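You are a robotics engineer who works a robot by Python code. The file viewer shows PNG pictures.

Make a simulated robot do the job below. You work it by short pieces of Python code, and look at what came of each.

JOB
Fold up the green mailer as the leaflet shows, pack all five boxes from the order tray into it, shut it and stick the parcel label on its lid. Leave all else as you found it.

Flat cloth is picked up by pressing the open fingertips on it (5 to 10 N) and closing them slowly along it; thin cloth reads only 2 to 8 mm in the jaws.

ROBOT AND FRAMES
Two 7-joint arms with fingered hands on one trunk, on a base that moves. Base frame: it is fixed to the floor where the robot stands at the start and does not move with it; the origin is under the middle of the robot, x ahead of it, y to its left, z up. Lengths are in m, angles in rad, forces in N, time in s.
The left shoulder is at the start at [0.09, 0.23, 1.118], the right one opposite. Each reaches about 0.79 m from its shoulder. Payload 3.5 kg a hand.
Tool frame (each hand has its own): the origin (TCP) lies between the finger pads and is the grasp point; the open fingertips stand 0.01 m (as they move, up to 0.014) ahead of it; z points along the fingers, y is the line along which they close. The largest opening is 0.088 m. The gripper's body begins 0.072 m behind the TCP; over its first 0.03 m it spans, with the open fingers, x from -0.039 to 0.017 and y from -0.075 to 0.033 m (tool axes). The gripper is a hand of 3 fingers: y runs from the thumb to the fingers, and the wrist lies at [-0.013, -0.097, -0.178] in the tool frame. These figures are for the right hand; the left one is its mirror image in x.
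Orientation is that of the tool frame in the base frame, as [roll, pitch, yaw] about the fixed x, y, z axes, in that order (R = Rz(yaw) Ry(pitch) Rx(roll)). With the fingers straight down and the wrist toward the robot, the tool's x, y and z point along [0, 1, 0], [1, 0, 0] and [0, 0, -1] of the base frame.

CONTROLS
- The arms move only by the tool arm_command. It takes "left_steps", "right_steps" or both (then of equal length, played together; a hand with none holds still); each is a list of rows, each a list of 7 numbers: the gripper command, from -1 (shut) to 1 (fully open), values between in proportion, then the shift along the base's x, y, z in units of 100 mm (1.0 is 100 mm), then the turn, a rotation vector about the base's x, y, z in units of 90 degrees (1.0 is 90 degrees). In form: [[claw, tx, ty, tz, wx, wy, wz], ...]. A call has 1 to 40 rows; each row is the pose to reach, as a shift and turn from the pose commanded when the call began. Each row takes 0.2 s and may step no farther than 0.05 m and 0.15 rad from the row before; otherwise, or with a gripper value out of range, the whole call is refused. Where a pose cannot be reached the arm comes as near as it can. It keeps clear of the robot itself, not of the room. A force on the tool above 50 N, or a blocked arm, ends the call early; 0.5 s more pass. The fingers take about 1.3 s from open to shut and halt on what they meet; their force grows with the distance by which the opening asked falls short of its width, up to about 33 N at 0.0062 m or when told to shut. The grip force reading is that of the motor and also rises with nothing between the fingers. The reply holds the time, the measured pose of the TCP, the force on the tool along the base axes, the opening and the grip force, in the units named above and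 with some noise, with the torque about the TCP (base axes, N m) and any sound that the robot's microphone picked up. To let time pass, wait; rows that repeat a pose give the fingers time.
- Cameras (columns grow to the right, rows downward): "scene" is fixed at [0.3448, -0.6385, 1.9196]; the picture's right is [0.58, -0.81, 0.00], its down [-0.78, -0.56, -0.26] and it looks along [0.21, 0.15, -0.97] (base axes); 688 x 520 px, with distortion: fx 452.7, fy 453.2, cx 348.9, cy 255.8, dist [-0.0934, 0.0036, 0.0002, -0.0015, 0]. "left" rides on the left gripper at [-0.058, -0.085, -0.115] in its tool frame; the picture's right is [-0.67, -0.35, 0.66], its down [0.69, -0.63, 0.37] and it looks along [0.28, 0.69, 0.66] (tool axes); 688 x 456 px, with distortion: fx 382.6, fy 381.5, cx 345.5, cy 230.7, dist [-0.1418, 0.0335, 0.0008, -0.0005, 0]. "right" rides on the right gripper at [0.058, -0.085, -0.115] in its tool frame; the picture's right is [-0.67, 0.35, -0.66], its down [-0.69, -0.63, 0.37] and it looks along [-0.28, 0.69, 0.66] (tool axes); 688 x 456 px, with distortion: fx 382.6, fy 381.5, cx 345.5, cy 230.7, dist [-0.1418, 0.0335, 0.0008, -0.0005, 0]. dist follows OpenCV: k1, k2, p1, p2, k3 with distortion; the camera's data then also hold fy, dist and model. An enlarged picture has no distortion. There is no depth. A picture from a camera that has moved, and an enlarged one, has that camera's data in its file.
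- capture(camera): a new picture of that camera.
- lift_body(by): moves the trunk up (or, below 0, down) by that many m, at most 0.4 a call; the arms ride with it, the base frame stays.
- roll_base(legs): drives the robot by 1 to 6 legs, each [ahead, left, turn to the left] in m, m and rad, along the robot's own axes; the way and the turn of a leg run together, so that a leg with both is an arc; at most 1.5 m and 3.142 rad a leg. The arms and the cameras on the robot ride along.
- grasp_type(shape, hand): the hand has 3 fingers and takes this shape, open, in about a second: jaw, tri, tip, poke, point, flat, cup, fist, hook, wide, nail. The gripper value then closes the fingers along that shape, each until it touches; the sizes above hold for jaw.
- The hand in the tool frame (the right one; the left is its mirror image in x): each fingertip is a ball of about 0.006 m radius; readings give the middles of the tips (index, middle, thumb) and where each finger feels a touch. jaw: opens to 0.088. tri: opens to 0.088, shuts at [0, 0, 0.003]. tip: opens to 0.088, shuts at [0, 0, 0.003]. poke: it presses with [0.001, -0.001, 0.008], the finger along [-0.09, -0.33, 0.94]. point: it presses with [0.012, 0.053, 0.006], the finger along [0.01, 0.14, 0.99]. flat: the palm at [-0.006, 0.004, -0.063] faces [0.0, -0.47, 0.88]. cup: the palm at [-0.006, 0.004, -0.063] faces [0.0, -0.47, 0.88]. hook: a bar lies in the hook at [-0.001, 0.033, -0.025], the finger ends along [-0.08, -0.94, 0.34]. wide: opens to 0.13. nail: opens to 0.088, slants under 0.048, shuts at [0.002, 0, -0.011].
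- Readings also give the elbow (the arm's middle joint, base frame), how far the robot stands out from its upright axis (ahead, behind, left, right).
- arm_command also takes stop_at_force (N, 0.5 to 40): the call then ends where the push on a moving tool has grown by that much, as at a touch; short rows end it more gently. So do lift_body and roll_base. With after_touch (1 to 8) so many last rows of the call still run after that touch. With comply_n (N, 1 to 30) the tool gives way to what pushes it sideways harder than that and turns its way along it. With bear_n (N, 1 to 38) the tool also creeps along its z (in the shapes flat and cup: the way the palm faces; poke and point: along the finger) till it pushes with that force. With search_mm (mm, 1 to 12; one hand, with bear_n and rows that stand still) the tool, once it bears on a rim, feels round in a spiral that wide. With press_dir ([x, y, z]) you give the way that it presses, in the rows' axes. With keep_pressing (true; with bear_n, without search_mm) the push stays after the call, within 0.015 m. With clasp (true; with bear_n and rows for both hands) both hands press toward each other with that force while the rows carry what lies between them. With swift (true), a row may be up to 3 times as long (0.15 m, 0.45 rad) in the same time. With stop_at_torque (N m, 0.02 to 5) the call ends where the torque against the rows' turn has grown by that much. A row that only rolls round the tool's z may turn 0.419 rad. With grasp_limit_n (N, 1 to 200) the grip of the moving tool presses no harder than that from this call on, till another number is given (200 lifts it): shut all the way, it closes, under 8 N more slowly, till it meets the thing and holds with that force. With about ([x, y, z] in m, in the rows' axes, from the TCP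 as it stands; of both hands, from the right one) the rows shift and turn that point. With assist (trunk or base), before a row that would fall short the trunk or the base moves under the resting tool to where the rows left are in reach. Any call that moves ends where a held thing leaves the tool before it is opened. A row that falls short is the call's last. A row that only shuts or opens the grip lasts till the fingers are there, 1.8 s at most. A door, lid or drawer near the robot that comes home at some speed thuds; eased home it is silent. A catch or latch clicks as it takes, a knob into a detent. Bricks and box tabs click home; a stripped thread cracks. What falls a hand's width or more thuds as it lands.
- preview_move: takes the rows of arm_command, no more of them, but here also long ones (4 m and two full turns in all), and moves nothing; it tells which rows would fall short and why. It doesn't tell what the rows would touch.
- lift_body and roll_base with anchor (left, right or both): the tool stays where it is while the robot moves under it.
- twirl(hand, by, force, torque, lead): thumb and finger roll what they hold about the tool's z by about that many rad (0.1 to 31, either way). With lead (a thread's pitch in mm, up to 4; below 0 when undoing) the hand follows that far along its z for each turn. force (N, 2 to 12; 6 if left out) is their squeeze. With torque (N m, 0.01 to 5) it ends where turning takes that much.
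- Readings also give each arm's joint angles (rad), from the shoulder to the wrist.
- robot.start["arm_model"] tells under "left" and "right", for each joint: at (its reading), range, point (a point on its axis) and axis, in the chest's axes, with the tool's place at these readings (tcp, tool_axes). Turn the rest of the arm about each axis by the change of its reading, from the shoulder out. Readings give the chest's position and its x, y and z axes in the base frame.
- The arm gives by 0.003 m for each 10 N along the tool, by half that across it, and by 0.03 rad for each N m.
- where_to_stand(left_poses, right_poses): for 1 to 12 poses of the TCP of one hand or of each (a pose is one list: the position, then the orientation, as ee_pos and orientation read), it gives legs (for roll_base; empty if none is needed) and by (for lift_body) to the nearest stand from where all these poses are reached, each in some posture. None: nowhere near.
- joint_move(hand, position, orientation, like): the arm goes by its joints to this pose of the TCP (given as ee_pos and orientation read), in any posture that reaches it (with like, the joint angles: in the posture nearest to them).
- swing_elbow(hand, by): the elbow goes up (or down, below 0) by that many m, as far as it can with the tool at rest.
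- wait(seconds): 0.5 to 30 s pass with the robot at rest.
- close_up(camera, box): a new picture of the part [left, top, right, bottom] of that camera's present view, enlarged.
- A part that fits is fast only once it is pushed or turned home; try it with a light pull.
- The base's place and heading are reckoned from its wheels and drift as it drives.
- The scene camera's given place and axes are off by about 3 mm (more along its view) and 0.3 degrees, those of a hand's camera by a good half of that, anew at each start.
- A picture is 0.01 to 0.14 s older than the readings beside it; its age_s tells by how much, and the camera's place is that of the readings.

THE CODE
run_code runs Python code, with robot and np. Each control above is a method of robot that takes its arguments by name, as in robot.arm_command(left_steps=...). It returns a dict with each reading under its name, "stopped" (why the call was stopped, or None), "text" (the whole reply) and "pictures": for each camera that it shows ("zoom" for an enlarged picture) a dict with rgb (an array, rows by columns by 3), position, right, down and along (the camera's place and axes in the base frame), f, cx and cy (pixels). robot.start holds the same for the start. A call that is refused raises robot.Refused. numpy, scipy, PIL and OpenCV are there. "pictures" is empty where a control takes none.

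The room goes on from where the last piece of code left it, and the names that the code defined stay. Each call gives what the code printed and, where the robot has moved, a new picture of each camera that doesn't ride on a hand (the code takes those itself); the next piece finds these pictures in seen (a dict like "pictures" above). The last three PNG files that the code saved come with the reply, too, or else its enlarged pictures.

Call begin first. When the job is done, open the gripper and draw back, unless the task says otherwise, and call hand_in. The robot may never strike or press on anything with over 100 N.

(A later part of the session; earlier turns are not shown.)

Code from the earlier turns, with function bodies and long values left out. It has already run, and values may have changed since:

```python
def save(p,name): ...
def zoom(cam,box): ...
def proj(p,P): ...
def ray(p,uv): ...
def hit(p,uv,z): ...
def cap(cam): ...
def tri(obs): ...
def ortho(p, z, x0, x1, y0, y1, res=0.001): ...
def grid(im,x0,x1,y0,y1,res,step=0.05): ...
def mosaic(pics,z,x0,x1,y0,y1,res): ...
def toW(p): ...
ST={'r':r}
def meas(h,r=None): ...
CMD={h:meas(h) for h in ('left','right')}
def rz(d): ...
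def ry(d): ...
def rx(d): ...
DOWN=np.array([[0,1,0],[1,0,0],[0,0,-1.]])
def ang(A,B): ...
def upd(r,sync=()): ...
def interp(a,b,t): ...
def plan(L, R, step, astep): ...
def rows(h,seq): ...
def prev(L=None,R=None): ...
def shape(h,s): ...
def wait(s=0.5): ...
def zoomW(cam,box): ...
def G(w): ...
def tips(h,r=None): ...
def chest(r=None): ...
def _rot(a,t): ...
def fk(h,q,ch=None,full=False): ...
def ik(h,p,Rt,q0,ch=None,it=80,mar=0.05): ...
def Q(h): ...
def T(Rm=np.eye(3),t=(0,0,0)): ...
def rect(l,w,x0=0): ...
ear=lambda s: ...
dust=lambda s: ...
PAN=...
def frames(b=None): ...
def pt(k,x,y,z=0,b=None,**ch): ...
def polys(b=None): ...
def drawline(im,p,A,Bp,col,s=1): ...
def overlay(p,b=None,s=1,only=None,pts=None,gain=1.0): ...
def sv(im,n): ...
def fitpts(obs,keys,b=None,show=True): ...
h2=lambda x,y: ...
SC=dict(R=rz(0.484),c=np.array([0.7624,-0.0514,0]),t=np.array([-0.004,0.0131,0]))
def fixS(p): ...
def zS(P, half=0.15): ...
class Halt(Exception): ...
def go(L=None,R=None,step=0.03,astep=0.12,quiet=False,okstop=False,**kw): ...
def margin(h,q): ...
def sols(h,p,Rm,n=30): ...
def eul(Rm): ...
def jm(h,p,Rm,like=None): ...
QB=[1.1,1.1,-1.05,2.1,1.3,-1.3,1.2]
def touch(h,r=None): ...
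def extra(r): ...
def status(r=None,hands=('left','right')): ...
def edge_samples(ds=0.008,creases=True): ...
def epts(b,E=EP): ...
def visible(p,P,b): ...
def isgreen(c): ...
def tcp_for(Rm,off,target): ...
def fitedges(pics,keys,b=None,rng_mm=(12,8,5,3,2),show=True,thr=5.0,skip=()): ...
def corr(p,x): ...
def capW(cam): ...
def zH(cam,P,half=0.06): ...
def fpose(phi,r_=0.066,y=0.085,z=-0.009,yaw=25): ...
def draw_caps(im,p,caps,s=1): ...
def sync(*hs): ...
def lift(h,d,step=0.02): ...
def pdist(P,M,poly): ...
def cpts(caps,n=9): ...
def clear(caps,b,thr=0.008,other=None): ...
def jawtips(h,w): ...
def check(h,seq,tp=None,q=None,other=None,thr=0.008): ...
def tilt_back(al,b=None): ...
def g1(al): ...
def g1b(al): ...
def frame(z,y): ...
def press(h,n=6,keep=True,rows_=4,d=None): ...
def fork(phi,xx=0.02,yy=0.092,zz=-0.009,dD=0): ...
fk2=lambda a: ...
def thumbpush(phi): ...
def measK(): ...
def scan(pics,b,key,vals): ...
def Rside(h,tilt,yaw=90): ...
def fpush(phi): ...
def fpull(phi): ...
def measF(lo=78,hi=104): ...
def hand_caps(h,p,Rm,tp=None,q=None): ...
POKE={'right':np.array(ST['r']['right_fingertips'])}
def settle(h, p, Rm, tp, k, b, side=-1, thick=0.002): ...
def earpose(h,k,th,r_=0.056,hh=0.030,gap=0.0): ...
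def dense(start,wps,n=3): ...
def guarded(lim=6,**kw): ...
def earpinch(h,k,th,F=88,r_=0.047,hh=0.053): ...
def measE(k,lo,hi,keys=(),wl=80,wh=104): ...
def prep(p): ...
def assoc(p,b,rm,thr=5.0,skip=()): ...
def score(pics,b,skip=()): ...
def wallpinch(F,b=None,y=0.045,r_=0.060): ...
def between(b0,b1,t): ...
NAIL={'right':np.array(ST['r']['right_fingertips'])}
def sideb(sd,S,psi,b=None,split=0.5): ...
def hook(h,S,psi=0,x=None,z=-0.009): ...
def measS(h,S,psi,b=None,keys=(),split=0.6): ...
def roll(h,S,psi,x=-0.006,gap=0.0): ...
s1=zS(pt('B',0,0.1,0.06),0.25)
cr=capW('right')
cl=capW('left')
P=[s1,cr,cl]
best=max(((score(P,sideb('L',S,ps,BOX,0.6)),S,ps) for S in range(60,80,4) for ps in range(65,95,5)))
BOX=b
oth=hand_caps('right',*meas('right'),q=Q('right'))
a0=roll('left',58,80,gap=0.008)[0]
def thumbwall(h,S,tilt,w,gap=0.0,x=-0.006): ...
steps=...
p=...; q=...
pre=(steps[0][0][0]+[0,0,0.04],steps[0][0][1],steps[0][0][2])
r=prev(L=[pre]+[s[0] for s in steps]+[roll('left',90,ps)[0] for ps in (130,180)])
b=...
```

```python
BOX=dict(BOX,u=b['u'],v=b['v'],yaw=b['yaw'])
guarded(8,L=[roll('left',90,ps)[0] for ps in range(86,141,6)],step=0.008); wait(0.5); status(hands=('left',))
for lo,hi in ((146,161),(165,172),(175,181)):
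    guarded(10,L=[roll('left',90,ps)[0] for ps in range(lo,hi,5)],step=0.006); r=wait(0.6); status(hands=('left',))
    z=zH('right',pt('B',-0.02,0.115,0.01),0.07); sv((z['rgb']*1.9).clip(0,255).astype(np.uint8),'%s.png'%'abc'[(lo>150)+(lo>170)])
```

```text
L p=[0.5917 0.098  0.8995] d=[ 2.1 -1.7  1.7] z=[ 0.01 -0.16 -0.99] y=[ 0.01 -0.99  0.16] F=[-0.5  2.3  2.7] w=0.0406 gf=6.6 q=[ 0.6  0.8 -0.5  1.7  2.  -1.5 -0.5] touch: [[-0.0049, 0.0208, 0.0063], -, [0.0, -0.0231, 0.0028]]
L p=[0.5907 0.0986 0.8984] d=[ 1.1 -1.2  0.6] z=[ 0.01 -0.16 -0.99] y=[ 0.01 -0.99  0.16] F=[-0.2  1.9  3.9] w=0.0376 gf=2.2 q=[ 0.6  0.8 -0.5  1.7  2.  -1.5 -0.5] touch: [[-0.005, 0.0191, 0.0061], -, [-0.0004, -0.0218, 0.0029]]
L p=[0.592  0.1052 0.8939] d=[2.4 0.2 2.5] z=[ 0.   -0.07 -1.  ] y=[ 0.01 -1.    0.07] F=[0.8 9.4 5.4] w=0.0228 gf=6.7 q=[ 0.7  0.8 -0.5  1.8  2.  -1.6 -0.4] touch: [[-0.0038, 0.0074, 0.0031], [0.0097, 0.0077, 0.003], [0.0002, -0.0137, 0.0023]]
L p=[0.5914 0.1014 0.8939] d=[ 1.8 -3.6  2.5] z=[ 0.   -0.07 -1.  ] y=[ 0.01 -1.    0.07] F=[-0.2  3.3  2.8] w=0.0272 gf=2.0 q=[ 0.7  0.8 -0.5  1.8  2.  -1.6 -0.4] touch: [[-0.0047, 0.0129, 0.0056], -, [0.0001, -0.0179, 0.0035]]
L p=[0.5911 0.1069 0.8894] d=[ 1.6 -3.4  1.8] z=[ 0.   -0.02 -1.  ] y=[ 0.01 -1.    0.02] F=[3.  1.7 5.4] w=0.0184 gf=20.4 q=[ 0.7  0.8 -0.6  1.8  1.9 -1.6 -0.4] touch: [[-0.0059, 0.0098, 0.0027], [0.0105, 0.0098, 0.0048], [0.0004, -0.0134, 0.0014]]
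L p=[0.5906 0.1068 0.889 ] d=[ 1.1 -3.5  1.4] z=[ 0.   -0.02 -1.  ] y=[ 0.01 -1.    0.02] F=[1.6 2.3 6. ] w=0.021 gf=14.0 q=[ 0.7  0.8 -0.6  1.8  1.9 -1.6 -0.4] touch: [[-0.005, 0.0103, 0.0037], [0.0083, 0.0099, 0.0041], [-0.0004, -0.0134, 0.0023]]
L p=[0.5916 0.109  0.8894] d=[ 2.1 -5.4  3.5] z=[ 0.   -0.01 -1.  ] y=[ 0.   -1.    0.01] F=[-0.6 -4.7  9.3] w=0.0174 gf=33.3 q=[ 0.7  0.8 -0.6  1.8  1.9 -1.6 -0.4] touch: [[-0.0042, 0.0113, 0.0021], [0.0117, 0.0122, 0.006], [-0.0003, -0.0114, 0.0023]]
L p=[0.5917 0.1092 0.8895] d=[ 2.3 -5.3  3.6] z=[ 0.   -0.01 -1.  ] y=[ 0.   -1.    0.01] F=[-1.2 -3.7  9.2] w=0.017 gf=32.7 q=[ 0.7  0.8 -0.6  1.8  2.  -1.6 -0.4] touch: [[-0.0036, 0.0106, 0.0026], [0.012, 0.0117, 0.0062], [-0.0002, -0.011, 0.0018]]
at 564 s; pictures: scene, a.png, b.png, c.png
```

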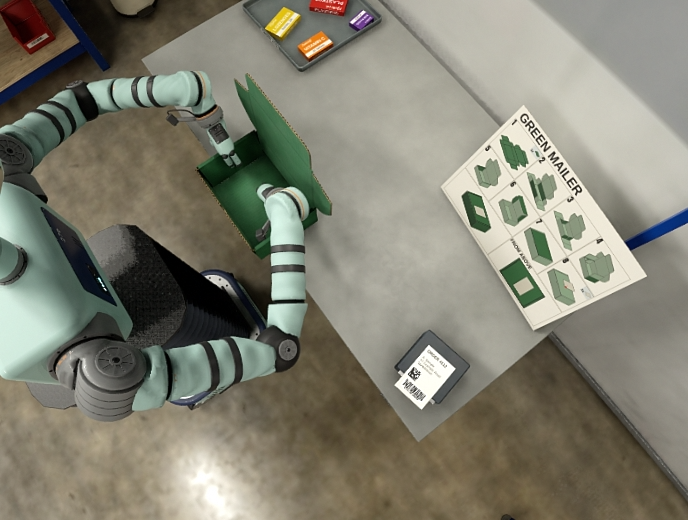

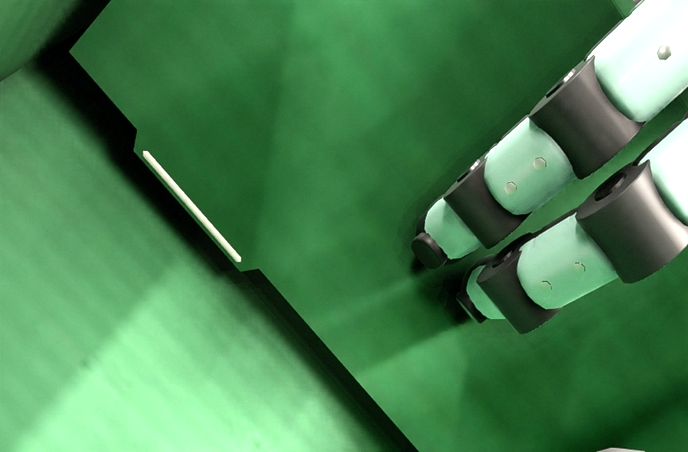

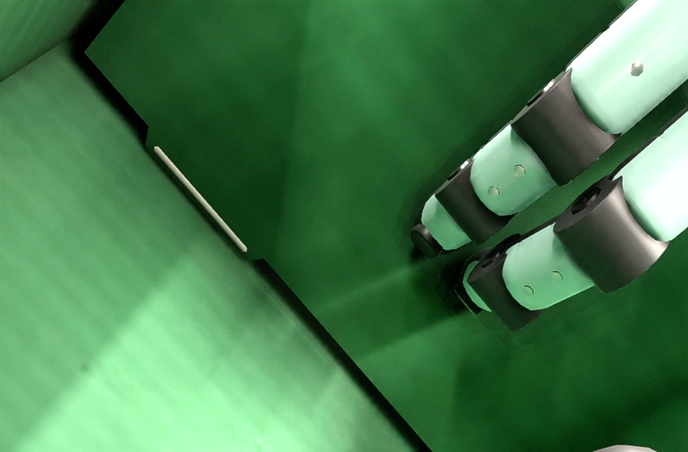

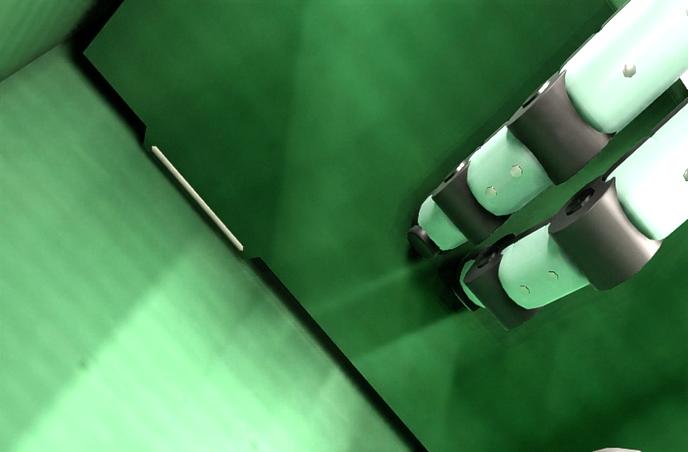

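```python
p=CMD['left'][0].copy()
go(L=(p+[0,0,0.004],None,G(0.002)),step=0.002); wait(0.6); status(hands=('left',))
if ST['r']['left_width']>0.011:
    go(L=(p+[0,0,0.007],None,G(0.002)),step=0.002); wait(0.6); status()
z=zH('right',pt('B',-0.02,0.115,0.01),0.07); sv((z['rgb']*1.9).clip(0,255).astype(np.uint8),'a.png')
```

```text
L p=[0.5916 0.111  0.8915] d=[ 2.1 -3.4  1.6] z=[ 0.   -0.01 -1.  ] y=[ 0.01 -1.    0.01] F=[ 0.1 -2.8  1.8] w=0.0161 gf=32.9 q=[ 0.7  0.8 -0.6  1.8  2.  -1.6 -0.4] touch: [[-0.0036, 0.0111, 0.0032], [0.0116, 0.0103, 0.0049], [0.0005, -0.0109, 0.0012]]
L p=[0.5906 0.1104 0.8903] d=[ 1.1 -4.   0.4] z=[ 0.   -0.01 -1.  ] y=[ 0.01 -1.    0.01] F=[-0.5 -1.6  1.6] w=0.0153 gf=33.0 q=[ 0.7  0.8 -0.6  1.8  1.9 -1.6 -0.4] touch: [[-0.0043, 0.0082, 0.0026], [0.0104, 0.0086, 0.0041], [0.0005, -0.0103, 0.0014]]
L p=[0.5912 0.1135 0.8894] d=[ 1.7 -0.9 -3.5] z=[ 0. -0. -1.] y=[ 0.01 -1.    0.  ] F=[ 0.8  2.1 -0.3] w=0.0106 gf=32.9 q=[ 0.7  0.8 -0.6  1.8  2.  -1.6 -0.4] touch: [[-0.0052, 0.0039, 0.0026], [0.0076, 0.0035, -0.0001], [0.0002, -0.0057, 0.0007]]
L p=[0.591  0.1131 0.8898] d=[ 1.5 -1.3 -3.1] z=[ 0. -0. -1.] y=[ 0.01 -1.    0.  ] F=[ 0.4  3.5 -0.4] w=0.0081 gf=32.8 q=[ 0.7  0.8 -0.6  1.8  2.  -1.6 -0.4] touch: [[-0.0053, 0.0029, 0.002], [0.0103, 0.0036, 0.0018], [0.0, -0.0058, 0.0012]]
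R p=[ 0.6102 -0.0481  0.8617] d=[-2.1 -0.   0. ] z=[ 0. -0. -1.] y=[ 0.03  1.   -0.  ] F=[-0.  -2.8 21. ] w=0.0242 gf=0.1 q=[ 0.9  0.5 -0.8  1.6  1.7 -1.4 -0.2] touch: [[0.0078, 0.0191, 0.0101], -, [0.0028, -0.0222, 0.0098]]
at 567 s; pictures: scene, a.png
```

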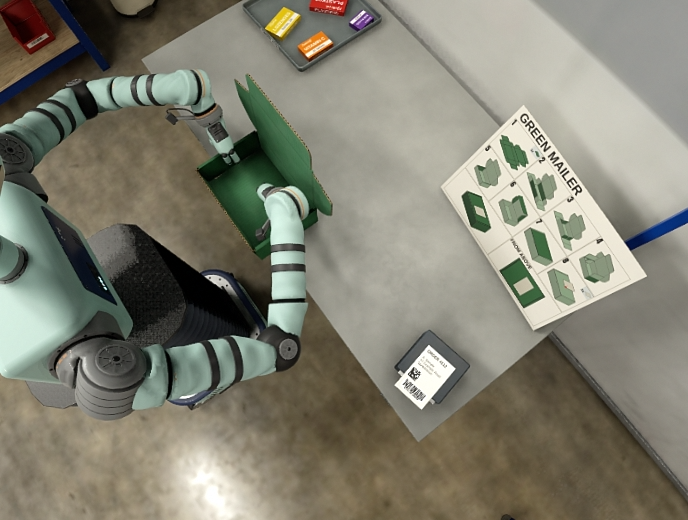

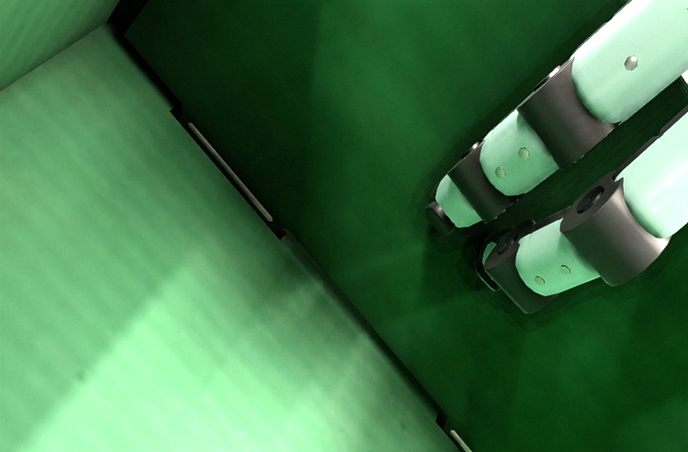

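```python
p=CMD['left'][0].copy()
go(L=(p+[0,0,-0.005],None),step=0.002); wait(0.6); status(hands=('left',))
go(L=(p+[0,0,-0.008],None),step=0.002); wait(0.6); status(hands=('left',))
z=zH('right',pt('B',-0.02,0.115,0.01),0.07); sv((z['rgb']*1.9).clip(0,255).astype(np.uint8),'a.png')
```

```text
L p=[0.591  0.1124 0.8897] d=[ 1.5 -2.   1.8] z=[ 0. -0. -1.] y=[ 0.01 -1.    0.  ] F=[-2.4  4.3  6. ] w=0.0085 gf=32.9 q=[ 0.7  0.8 -0.6  1.8  1.9 -1.6 -0.4] touch: [[-0.0043, 0.0029, 0.0023], [0.0101, 0.0025, -0.0001], [-0.0002, -0.0056, 0.0014]]
L p=[0.5908 0.1124 0.8897] d=[ 1.3 -2.   1.8] z=[ 0. -0. -1.] y=[ 0.01 -1.    0.  ] F=[-2.2  5.9  5.9] w=0.0085 gf=33.2 q=[ 0.7  0.8 -0.6  1.8  2.  -1.6 -0.4] touch: [[-0.0043, 0.0027, 0.0023], [0.0098, 0.0031, 0.0004], [0.0001, -0.0061, 0.0007]]
L p=[0.59  0.112 0.889] d=[ 0.5 -2.5  4.1] z=[ 0.01 -0.   -1.  ] y=[ 0.01 -1.    0.  ] F=[-2.1  3.  12.4] w=0.0092 gf=32.8 q=[ 0.7  0.8 -0.6  1.8  1.9 -1.6 -0.4] touch: [[-0.0032, 0.0032, 0.0027], [0.0085, 0.0028, 0.0001], [-0.0001, -0.0064, 0.001]]
L p=[0.5899 0.112  0.889 ] d=[ 0.4 -2.4  4.1] z=[ 0.01 -0.   -1.  ] y=[ 0.01 -1.    0.  ] F=[-1.2  3.4 11.7] w=0.0092 gf=32.6 q=[ 0.7  0.8 -0.6  1.8  1.9 -1.6 -0.4] touch: [[-0.0036, 0.003, 0.0021], [0.0076, 0.0033, -0.0003], [0.0006, -0.0057, 0.001]]
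at 570 s; pictures: scene, a.png
```

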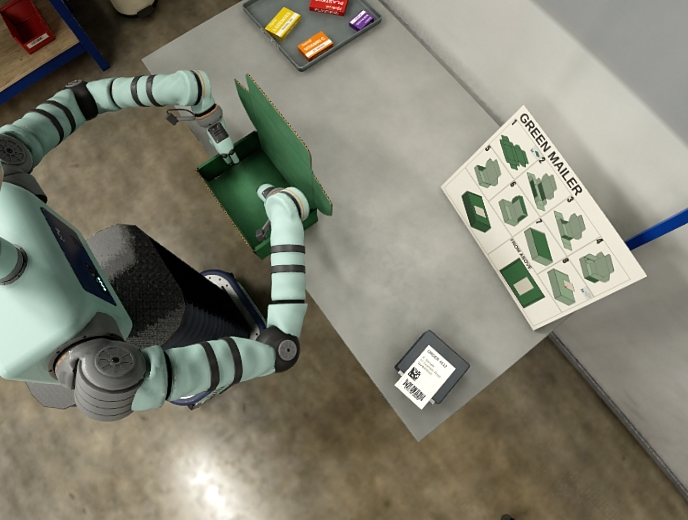

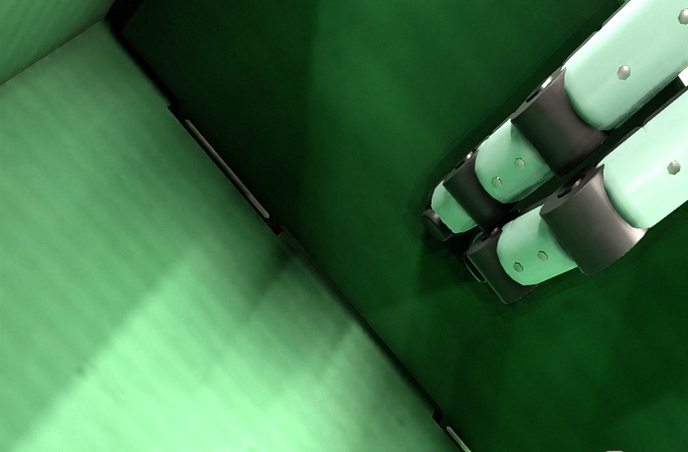

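```python
z=zH('right',pt('B',-0.044,0.123,0.002),0.035); sv((z['rgb']*2.2).clip(0,255).astype(np.uint8),'a.png')
go(L=(None,None,G(0.002)),grasp_limit_n=12); wait(0.8); status(hands=('left',))
z=zH('right',pt('B',-0.044,0.123,0.002),0.035); sv((z['rgb']*2.2).clip(0,255).astype(np.uint8),'b.png')
go(L=(None,None,G(0.002)),grasp_limit_n=6); wait(0.8); status(hands=('left',))
z=zH('right',pt('B',-0.044,0.123,0.002),0.035); sv((z['rgb']*2.2).clip(0,255).astype(np.uint8),'c.png')
```

```text
>> heard: click, click
L p=[0.59   0.1118 0.8887] d=[ 0.6 -2.6  3.8] z=[ 0.01 -0.   -1.  ] y=[ 0.01 -1.    0.  ] F=[-1.5  2.5 11.3] w=0.0095 gf=14.2 q=[ 0.7  0.8 -0.6  1.8  1.9 -1.6 -0.4] touch: [[-0.0056, 0.0029, 0.0022], [0.0091, 0.0033, 0.0001], [0.0002, -0.0063, 0.0023]]
  >> heard: click, click
L p=[0.5917 0.1132 0.8884] d=[ 2.3 -1.3  3.5] z=[ 0. -0. -1.] y=[ 0.01 -1.    0.  ] F=[-0.8  2.7  8.4] w=0.0122 gf=12.1 q=[ 0.7  0.8 -0.6  1.8  1.9 -1.6 -0.4] touch: [[-0.0041, 0.0031, 0.0018], [0.0087, 0.0028, -0.0007], [0.0, -0.0056, 0.0016]]
L p=[0.5924 0.1124 0.8867] d=[ 2.9 -2.   1.8] z=[ 0. -0. -1.] y=[ 0.01 -1.    0.  ] F=[-1.3  2.6  5.7] w=0.0121 gf=6.9 q=[ 0.7  0.8 -0.6  1.8  1.9 -1.6 -0.4] touch: [[-0.0054, 0.0034, 0.0024], [0.0089, 0.0028, 0.0008], [-0.0009, -0.0061, 0.0024]]
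L p=[0.5909 0.1128 0.8867] d=[ 1.4 -1.6  1.8] z=[ 0. -0. -1.] y=[ 0.01 -1.    0.  ] F=[0.6 1.4 4. ] w=0.0084 gf=6.2 q=[ 0.7  0.8 -0.6  1.8  1.9 -1.6 -0.4] touch: [[-0.005, 0.0031, 0.0021], [0.0092, 0.0034, 0.0006], [-0.0003, -0.0074, 0.0033]]
at 573 s; pictures: scene, a.png, b.png, c.png
```

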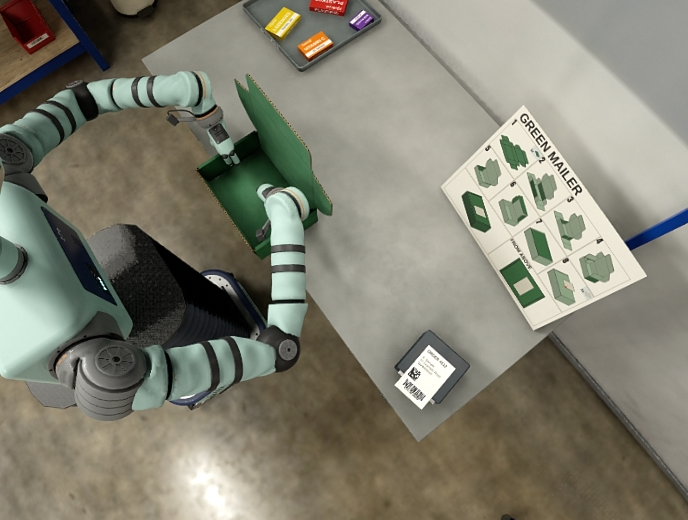

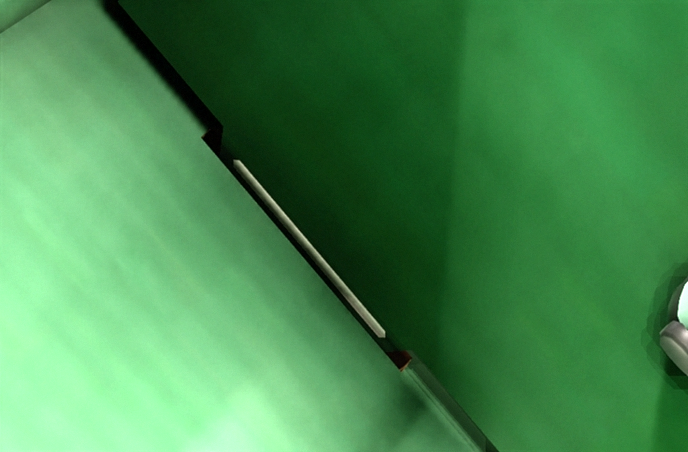

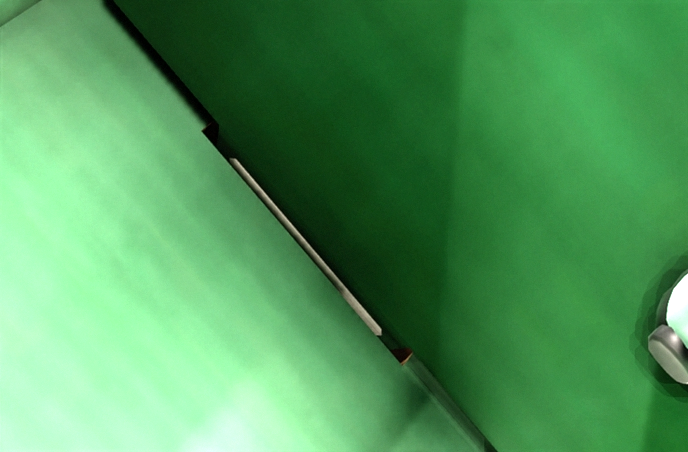

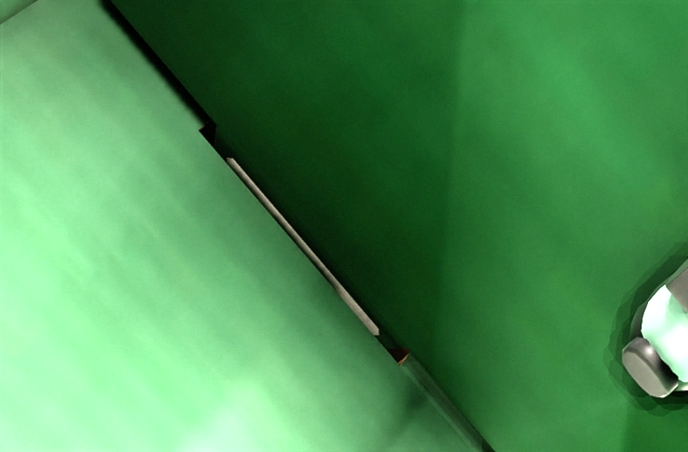

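```python
import inspect
print(BOX); print(status())
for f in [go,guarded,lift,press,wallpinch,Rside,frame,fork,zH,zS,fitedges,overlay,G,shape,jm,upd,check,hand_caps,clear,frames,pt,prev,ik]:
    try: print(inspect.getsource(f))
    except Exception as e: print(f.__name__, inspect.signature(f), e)
```

```text
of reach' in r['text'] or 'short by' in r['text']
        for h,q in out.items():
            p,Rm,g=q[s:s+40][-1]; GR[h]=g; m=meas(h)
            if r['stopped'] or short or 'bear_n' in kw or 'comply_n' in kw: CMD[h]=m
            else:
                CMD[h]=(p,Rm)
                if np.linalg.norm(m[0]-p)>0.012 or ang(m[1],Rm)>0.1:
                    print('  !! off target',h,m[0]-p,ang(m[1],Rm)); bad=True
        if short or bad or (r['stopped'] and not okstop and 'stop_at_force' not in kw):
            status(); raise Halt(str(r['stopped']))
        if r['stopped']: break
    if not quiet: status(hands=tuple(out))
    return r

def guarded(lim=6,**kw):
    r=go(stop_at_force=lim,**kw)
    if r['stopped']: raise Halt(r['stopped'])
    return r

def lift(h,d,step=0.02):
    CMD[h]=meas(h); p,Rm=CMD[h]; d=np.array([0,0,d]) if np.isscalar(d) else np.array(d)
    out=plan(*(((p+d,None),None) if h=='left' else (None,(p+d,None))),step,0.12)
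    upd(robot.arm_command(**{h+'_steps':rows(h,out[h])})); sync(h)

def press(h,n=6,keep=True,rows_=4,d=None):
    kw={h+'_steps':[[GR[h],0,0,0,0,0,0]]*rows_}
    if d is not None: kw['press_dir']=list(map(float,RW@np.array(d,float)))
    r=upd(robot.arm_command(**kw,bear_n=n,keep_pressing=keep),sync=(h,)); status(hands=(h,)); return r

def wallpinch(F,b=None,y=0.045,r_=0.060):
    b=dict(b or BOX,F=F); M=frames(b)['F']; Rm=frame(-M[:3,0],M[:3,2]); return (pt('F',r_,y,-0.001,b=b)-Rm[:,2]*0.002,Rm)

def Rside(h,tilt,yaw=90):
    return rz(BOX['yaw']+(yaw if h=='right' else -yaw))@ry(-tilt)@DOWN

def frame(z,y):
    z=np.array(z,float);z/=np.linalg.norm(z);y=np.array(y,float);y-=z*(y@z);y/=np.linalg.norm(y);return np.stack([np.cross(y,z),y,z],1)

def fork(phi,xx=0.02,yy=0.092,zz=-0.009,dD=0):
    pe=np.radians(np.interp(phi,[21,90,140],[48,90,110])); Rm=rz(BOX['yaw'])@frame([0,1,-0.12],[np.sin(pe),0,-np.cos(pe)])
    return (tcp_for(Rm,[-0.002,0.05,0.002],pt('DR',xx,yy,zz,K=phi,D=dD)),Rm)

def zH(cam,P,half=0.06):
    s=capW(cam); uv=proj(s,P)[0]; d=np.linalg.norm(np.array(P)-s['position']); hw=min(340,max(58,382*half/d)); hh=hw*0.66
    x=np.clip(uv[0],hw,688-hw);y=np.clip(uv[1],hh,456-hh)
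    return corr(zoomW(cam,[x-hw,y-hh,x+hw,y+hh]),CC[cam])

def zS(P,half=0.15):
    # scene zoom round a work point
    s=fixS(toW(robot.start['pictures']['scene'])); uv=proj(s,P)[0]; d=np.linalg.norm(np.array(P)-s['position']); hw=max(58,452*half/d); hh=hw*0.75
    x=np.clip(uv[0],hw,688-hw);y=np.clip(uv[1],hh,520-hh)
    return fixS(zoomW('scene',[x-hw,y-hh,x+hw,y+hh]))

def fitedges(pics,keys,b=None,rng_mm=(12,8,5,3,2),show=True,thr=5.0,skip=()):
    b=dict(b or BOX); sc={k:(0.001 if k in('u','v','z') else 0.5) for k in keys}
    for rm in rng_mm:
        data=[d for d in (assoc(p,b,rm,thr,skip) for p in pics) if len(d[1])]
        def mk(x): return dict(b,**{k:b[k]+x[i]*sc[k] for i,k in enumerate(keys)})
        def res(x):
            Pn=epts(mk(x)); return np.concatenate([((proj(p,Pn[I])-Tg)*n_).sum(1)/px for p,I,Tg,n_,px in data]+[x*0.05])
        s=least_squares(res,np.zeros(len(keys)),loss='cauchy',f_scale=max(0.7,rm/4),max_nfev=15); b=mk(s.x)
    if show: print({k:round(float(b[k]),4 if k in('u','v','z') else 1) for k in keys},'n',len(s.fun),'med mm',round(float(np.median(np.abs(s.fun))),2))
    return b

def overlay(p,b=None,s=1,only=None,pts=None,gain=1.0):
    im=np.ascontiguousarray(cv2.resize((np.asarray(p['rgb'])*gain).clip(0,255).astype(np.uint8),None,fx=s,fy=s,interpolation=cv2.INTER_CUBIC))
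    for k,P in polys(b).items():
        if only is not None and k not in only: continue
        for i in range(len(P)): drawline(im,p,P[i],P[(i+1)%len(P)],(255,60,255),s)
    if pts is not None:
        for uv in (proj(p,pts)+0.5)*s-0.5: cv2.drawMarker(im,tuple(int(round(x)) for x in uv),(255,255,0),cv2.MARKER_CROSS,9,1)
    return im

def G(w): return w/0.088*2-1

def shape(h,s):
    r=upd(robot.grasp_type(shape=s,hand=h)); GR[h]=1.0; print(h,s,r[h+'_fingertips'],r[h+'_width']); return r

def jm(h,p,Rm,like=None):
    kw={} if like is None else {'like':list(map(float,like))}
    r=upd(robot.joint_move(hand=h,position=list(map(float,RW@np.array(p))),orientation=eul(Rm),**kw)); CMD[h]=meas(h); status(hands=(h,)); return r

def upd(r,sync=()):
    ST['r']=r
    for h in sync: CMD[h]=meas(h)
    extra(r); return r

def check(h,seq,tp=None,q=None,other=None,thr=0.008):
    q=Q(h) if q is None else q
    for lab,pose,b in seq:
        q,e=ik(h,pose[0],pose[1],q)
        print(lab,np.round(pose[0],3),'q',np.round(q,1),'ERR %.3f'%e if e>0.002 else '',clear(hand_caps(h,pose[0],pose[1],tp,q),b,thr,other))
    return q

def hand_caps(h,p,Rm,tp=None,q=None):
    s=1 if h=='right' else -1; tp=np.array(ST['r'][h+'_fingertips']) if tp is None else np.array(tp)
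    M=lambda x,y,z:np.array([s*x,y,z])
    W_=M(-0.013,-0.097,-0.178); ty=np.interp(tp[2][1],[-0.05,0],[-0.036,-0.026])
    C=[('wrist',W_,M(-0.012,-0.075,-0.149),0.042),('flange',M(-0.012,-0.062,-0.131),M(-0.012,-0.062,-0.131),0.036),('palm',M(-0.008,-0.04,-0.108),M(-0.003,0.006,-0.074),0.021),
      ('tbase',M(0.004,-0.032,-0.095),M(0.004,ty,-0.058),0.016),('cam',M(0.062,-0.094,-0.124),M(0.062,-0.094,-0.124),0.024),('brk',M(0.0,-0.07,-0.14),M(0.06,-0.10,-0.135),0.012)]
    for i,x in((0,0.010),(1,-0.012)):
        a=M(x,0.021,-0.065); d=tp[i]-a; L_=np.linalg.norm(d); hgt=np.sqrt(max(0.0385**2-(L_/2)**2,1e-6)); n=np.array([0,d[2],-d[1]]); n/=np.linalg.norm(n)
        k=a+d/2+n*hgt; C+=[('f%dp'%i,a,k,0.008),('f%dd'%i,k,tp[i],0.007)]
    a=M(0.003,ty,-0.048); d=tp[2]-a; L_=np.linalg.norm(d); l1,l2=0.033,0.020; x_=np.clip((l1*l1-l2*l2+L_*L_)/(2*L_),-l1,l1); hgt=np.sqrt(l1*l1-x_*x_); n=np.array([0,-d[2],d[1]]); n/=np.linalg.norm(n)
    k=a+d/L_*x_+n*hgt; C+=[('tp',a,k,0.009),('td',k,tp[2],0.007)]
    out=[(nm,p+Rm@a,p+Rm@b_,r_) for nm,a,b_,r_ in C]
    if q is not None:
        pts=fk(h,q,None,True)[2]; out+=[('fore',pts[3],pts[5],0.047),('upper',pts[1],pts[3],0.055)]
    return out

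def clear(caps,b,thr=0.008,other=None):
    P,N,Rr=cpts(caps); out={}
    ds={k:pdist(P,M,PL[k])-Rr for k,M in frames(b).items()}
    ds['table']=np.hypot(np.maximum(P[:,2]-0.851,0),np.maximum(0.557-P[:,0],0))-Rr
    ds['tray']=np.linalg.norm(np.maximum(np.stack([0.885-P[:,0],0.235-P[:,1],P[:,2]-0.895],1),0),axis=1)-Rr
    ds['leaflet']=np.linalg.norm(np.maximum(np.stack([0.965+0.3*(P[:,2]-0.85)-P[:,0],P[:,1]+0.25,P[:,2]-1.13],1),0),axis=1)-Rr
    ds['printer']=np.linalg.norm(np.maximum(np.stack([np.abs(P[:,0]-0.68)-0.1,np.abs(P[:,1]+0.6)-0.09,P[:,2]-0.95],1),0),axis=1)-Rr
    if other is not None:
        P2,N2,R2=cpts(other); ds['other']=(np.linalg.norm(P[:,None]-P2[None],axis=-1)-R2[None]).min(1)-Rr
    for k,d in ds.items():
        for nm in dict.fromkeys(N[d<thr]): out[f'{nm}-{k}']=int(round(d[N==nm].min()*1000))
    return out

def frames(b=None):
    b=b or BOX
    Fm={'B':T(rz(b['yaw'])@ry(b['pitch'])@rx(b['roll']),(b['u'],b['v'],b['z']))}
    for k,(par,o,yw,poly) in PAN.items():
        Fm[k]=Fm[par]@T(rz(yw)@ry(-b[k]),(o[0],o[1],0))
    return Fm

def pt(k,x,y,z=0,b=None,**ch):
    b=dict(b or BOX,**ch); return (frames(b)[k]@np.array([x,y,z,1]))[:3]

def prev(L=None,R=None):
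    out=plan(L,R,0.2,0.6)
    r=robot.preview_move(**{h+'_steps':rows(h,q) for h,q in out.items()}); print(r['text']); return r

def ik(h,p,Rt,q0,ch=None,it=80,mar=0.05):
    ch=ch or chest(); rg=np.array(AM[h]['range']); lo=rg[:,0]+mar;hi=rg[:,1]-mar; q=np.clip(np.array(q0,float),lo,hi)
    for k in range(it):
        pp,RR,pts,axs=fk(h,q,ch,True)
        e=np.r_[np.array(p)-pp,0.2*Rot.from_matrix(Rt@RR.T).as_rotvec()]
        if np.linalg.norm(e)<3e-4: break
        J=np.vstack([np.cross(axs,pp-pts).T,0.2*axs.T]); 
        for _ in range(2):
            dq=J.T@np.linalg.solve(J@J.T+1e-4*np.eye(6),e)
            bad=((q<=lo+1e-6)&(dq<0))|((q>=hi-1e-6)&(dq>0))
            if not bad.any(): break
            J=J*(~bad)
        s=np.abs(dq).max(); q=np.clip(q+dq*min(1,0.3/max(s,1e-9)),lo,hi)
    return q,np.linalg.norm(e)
at 573 s; pictures: none, as the robot has not moved
```

```python
print(BOX); status()
print(PAN)
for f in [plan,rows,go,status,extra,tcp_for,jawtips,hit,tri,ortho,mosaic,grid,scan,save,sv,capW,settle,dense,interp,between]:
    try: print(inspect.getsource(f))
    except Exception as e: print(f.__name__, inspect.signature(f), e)
print(DOWN,QB,POKE,NAIL,SC)
```

```text
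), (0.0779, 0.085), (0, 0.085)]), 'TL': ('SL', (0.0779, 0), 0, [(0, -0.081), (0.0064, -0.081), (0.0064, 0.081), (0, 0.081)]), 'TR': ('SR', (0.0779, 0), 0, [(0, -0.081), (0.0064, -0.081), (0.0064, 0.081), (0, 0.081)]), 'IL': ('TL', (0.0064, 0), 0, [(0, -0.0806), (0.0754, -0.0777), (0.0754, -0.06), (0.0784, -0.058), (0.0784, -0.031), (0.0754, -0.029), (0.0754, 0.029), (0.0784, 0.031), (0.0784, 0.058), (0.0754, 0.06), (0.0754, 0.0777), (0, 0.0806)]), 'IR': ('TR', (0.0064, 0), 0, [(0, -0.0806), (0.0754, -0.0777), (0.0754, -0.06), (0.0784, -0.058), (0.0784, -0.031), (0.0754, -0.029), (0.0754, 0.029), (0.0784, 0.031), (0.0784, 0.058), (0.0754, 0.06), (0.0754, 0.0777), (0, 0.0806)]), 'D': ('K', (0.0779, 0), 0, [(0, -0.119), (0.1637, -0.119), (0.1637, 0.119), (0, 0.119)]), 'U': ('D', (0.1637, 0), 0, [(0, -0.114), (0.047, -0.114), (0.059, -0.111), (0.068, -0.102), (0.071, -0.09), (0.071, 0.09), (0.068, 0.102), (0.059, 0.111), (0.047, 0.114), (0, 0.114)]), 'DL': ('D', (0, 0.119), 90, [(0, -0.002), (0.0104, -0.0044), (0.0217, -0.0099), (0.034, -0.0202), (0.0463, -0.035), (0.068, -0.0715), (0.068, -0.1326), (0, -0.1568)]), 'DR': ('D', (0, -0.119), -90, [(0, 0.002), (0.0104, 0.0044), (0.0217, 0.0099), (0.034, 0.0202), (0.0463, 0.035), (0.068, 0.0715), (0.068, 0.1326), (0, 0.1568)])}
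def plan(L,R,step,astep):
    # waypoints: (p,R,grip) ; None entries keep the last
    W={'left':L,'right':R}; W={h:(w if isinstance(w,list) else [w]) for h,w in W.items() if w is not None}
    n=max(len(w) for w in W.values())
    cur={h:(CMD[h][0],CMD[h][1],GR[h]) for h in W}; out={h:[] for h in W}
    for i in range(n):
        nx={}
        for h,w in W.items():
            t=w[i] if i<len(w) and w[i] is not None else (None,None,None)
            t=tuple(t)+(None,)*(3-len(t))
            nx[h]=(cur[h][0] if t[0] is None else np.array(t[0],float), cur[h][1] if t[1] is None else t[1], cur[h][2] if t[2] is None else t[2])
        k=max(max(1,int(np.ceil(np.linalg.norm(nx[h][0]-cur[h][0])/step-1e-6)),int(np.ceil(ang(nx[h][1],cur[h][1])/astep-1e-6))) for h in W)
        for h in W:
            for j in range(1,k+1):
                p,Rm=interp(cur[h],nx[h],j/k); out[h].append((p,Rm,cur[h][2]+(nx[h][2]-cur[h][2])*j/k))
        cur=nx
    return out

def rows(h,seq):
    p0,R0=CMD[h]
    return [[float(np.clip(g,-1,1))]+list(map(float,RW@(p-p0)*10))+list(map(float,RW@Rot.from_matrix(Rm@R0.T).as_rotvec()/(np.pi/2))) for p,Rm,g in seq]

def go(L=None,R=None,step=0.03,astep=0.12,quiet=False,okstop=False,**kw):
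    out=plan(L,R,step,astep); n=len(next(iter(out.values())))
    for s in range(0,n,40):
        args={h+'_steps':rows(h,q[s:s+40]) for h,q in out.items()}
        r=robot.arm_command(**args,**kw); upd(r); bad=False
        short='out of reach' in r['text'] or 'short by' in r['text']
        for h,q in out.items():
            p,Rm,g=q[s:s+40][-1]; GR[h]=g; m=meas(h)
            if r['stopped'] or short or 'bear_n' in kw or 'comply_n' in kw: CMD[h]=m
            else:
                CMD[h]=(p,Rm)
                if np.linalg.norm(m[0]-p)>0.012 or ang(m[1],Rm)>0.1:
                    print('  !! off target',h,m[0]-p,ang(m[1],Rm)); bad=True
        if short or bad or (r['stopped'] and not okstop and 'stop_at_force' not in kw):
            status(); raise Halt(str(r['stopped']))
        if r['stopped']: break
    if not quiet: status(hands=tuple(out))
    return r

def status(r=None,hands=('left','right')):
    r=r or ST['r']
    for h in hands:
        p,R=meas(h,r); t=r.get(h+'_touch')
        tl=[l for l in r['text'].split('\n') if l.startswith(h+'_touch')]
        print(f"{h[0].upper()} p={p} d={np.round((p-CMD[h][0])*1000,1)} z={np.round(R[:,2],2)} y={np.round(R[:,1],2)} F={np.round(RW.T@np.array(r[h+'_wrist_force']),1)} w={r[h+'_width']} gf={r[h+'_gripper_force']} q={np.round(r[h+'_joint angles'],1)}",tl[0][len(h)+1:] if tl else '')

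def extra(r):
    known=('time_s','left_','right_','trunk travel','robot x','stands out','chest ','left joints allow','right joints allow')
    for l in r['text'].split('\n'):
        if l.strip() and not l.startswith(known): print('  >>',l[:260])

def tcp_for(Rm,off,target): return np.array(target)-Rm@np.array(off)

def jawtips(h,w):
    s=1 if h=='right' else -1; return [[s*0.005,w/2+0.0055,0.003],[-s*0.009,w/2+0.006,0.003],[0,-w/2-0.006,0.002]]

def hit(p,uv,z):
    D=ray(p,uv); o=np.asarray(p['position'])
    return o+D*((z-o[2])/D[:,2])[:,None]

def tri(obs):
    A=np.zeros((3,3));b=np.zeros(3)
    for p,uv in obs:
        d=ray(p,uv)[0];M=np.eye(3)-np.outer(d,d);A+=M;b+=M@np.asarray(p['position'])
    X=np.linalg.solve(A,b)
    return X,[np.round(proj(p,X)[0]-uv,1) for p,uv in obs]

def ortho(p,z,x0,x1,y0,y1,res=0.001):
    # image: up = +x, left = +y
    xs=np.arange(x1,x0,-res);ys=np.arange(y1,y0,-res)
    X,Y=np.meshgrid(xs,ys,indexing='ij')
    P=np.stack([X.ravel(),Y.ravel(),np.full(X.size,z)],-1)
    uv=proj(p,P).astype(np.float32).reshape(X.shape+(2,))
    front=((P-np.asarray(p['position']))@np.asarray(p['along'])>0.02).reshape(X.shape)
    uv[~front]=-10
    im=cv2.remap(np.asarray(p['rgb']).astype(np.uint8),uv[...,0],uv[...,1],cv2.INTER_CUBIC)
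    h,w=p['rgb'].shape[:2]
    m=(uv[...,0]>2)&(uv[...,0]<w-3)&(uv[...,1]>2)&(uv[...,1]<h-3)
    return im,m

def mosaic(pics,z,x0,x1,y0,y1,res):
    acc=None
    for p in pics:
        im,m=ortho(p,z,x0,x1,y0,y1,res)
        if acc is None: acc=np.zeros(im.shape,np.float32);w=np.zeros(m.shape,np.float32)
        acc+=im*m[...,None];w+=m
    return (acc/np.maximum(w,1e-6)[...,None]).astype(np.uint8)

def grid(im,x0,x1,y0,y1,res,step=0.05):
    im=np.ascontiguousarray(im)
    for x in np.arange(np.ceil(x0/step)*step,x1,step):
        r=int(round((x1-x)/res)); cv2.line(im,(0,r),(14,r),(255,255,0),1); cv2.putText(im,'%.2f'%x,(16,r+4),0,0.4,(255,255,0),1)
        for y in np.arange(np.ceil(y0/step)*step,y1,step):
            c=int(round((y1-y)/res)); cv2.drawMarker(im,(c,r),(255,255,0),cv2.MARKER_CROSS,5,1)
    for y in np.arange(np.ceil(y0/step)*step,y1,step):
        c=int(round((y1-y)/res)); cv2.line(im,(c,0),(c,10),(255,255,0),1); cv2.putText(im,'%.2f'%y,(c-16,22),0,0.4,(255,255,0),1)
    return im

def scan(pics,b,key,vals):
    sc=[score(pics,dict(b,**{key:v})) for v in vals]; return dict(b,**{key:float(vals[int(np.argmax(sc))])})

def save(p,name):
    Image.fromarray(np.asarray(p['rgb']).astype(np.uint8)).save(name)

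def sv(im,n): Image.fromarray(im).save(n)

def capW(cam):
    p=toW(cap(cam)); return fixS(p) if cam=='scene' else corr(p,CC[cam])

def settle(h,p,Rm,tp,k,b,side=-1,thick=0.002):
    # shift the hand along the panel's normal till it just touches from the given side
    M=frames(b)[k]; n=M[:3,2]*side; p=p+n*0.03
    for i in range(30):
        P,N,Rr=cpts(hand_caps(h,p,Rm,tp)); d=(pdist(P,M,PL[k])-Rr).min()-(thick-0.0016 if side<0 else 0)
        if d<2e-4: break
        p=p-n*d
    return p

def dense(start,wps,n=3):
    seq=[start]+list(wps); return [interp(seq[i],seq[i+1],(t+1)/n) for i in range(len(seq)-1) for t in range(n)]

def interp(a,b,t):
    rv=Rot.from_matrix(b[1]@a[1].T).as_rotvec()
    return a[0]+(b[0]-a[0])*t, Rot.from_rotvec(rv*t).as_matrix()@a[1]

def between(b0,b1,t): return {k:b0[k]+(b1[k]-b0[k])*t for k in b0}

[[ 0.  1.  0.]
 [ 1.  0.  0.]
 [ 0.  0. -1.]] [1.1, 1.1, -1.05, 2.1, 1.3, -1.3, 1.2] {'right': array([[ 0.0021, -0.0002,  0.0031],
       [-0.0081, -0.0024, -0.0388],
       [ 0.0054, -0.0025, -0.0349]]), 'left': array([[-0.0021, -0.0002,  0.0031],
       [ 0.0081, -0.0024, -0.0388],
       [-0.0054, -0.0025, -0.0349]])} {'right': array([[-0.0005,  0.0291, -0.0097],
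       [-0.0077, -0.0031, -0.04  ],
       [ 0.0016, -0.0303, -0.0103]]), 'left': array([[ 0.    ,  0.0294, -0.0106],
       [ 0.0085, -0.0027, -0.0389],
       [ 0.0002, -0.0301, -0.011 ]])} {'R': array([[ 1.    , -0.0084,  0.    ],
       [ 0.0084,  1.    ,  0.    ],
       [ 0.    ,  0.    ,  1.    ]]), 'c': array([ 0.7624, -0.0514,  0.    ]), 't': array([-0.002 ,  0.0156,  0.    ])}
at 573 s; pictures: none, as the robot has not moved
```

View /workdir/runs/start0/leaf.png

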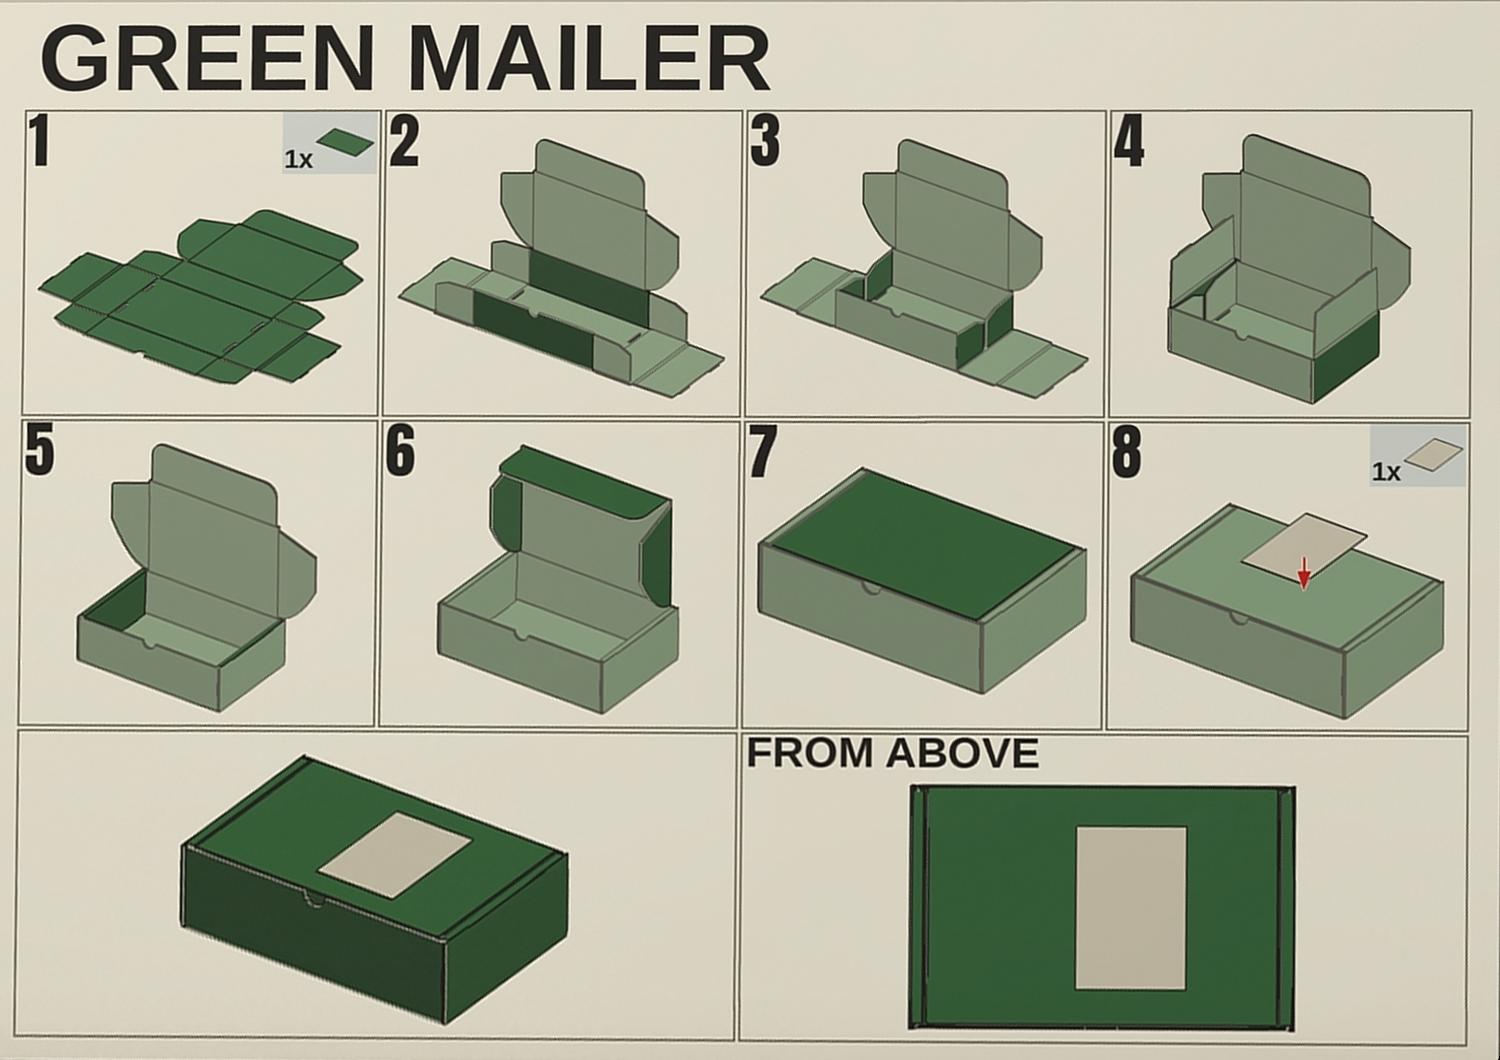

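```python
print(BOX); status()
BOX.update(SL=90,TL=90,IL=90)
sync('left')
go(L=(None,None,G(0.04)),grasp_limit_n=200)
wait(0.5); status()
lift('left',0.10); status()
p=zS(pt('B',0,0,0.06),0.24); sv(overlay(p,s=1),'a.png'); save(p,'b.png')
```

```text
{'u': np.float64(0.5965049000120846), 'v': np.float64(-0.0120178407839218), 'z': 0.853, 'yaw': np.float64(0.4759632056204802), 'roll': 0.0, 'pitch': 0.0, 'F': np.float64(87.13823750115851), 'K': np.float64(85.74586233053037), 'FL': np.float64(86.80674130683202), 'FR': 90, 'KL': np.float64(85.63784609780349), 'KR': 90, 'SL': np.float64(58.44728677555403), 'SR': 90, 'TL': 51.0, 'TR': 90, 'IL': np.float64(29.57831921460668), 'IR': 90, 'D': np.float64(0.10606889376697219), 'U': 0.0, 'DL': 0.0, 'DR': np.float64(1.3763271744693604)}
L p=[0.5909 0.1128 0.8867] d=[ 1.4 -1.6  1.8] z=[ 0. -0. -1.] y=[ 0.01 -1.    0.  ] F=[0.6 1.4 4. ] w=0.0084 gf=6.2 q=[ 0.7  0.8 -0.6  1.8  1.9 -1.6 -0.4] touch: [[-0.005, 0.0031, 0.0021], [0.0092, 0.0034, 0.0006], [-0.0003, -0.0074, 0.0033]]
R p=[ 0.6099 -0.0491  0.8634] d=[-2.4 -1.1  1.7] z=[ 0.    0.01 -1.  ] y=[0.03 1.   0.01] F=[-0.4 -1.2 19.8] w=0.0266 gf=0.1 q=[ 0.9  0.5 -0.8  1.6  1.7 -1.4 -0.2] touch: [[0.0071, 0.0187, 0.0094], -, [0.0033, -0.0219, 0.0101]]
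  >> heard: click, click, click, click
L p=[0.5908 0.1132 0.8868] d=[-0.   0.4  0.2] z=[ 0. -0. -1.] y=[ 0.01 -1.    0.  ] F=[ 0.6 -0.6  0.1] w=0.0389 gf=0.1 q=[ 0.7  0.8 -0.6  1.8  1.9 -1.6 -0.4] 
L p=[0.5909 0.1131 0.8867] d=[0.1 0.3 0.1] z=[ 0. -0. -1.] y=[ 0.01 -1.    0.  ] F=[-0.6 -0.3  0. ] w=0.039 gf=0.1 q=[ 0.7  0.8 -0.6  1.8  1.9 -1.6 -0.4] 
R p=[ 0.61   -0.0494  0.8637] d=[-2.3 -1.4  2. ] z=[ 0. -0. -1.] y=[ 0.03  1.   -0.  ] F=[-0.4 -0.4 21.4] w=0.0238 gf=0.1 q=[ 0.9  0.5 -0.8  1.6  1.7 -1.4 -0.2] touch: [[0.0082, 0.0203, 0.0103], -, [0.0027, -0.0224, 0.0101]]
L p=[0.59   0.1109 0.9844] d=[0. 0. 0.] z=[ 0. -0. -1.] y=[ 0.01 -1.    0.  ] F=[-0.2 -0.2 -0.1] w=0.039 gf=0.1 q=[ 0.9  0.9 -0.6  1.9  2.1 -1.6 -0.2] 
R p=[ 0.6098 -0.0479  0.8624] d=[-2.5  0.2  0.7] z=[ 0.  0. -1.] y=[0.03 1.   0.  ] F=[-0.4  0.2 19.9] w=0.0276 gf=0.0 q=[ 0.9  0.5 -0.8  1.6  1.7 -1.4 -0.2] touch: [[0.0085, 0.0189, 0.0105], -, [0.0031, -0.022, 0.0101]]
at 579 s; pictures: scene, a.png, b.png
```

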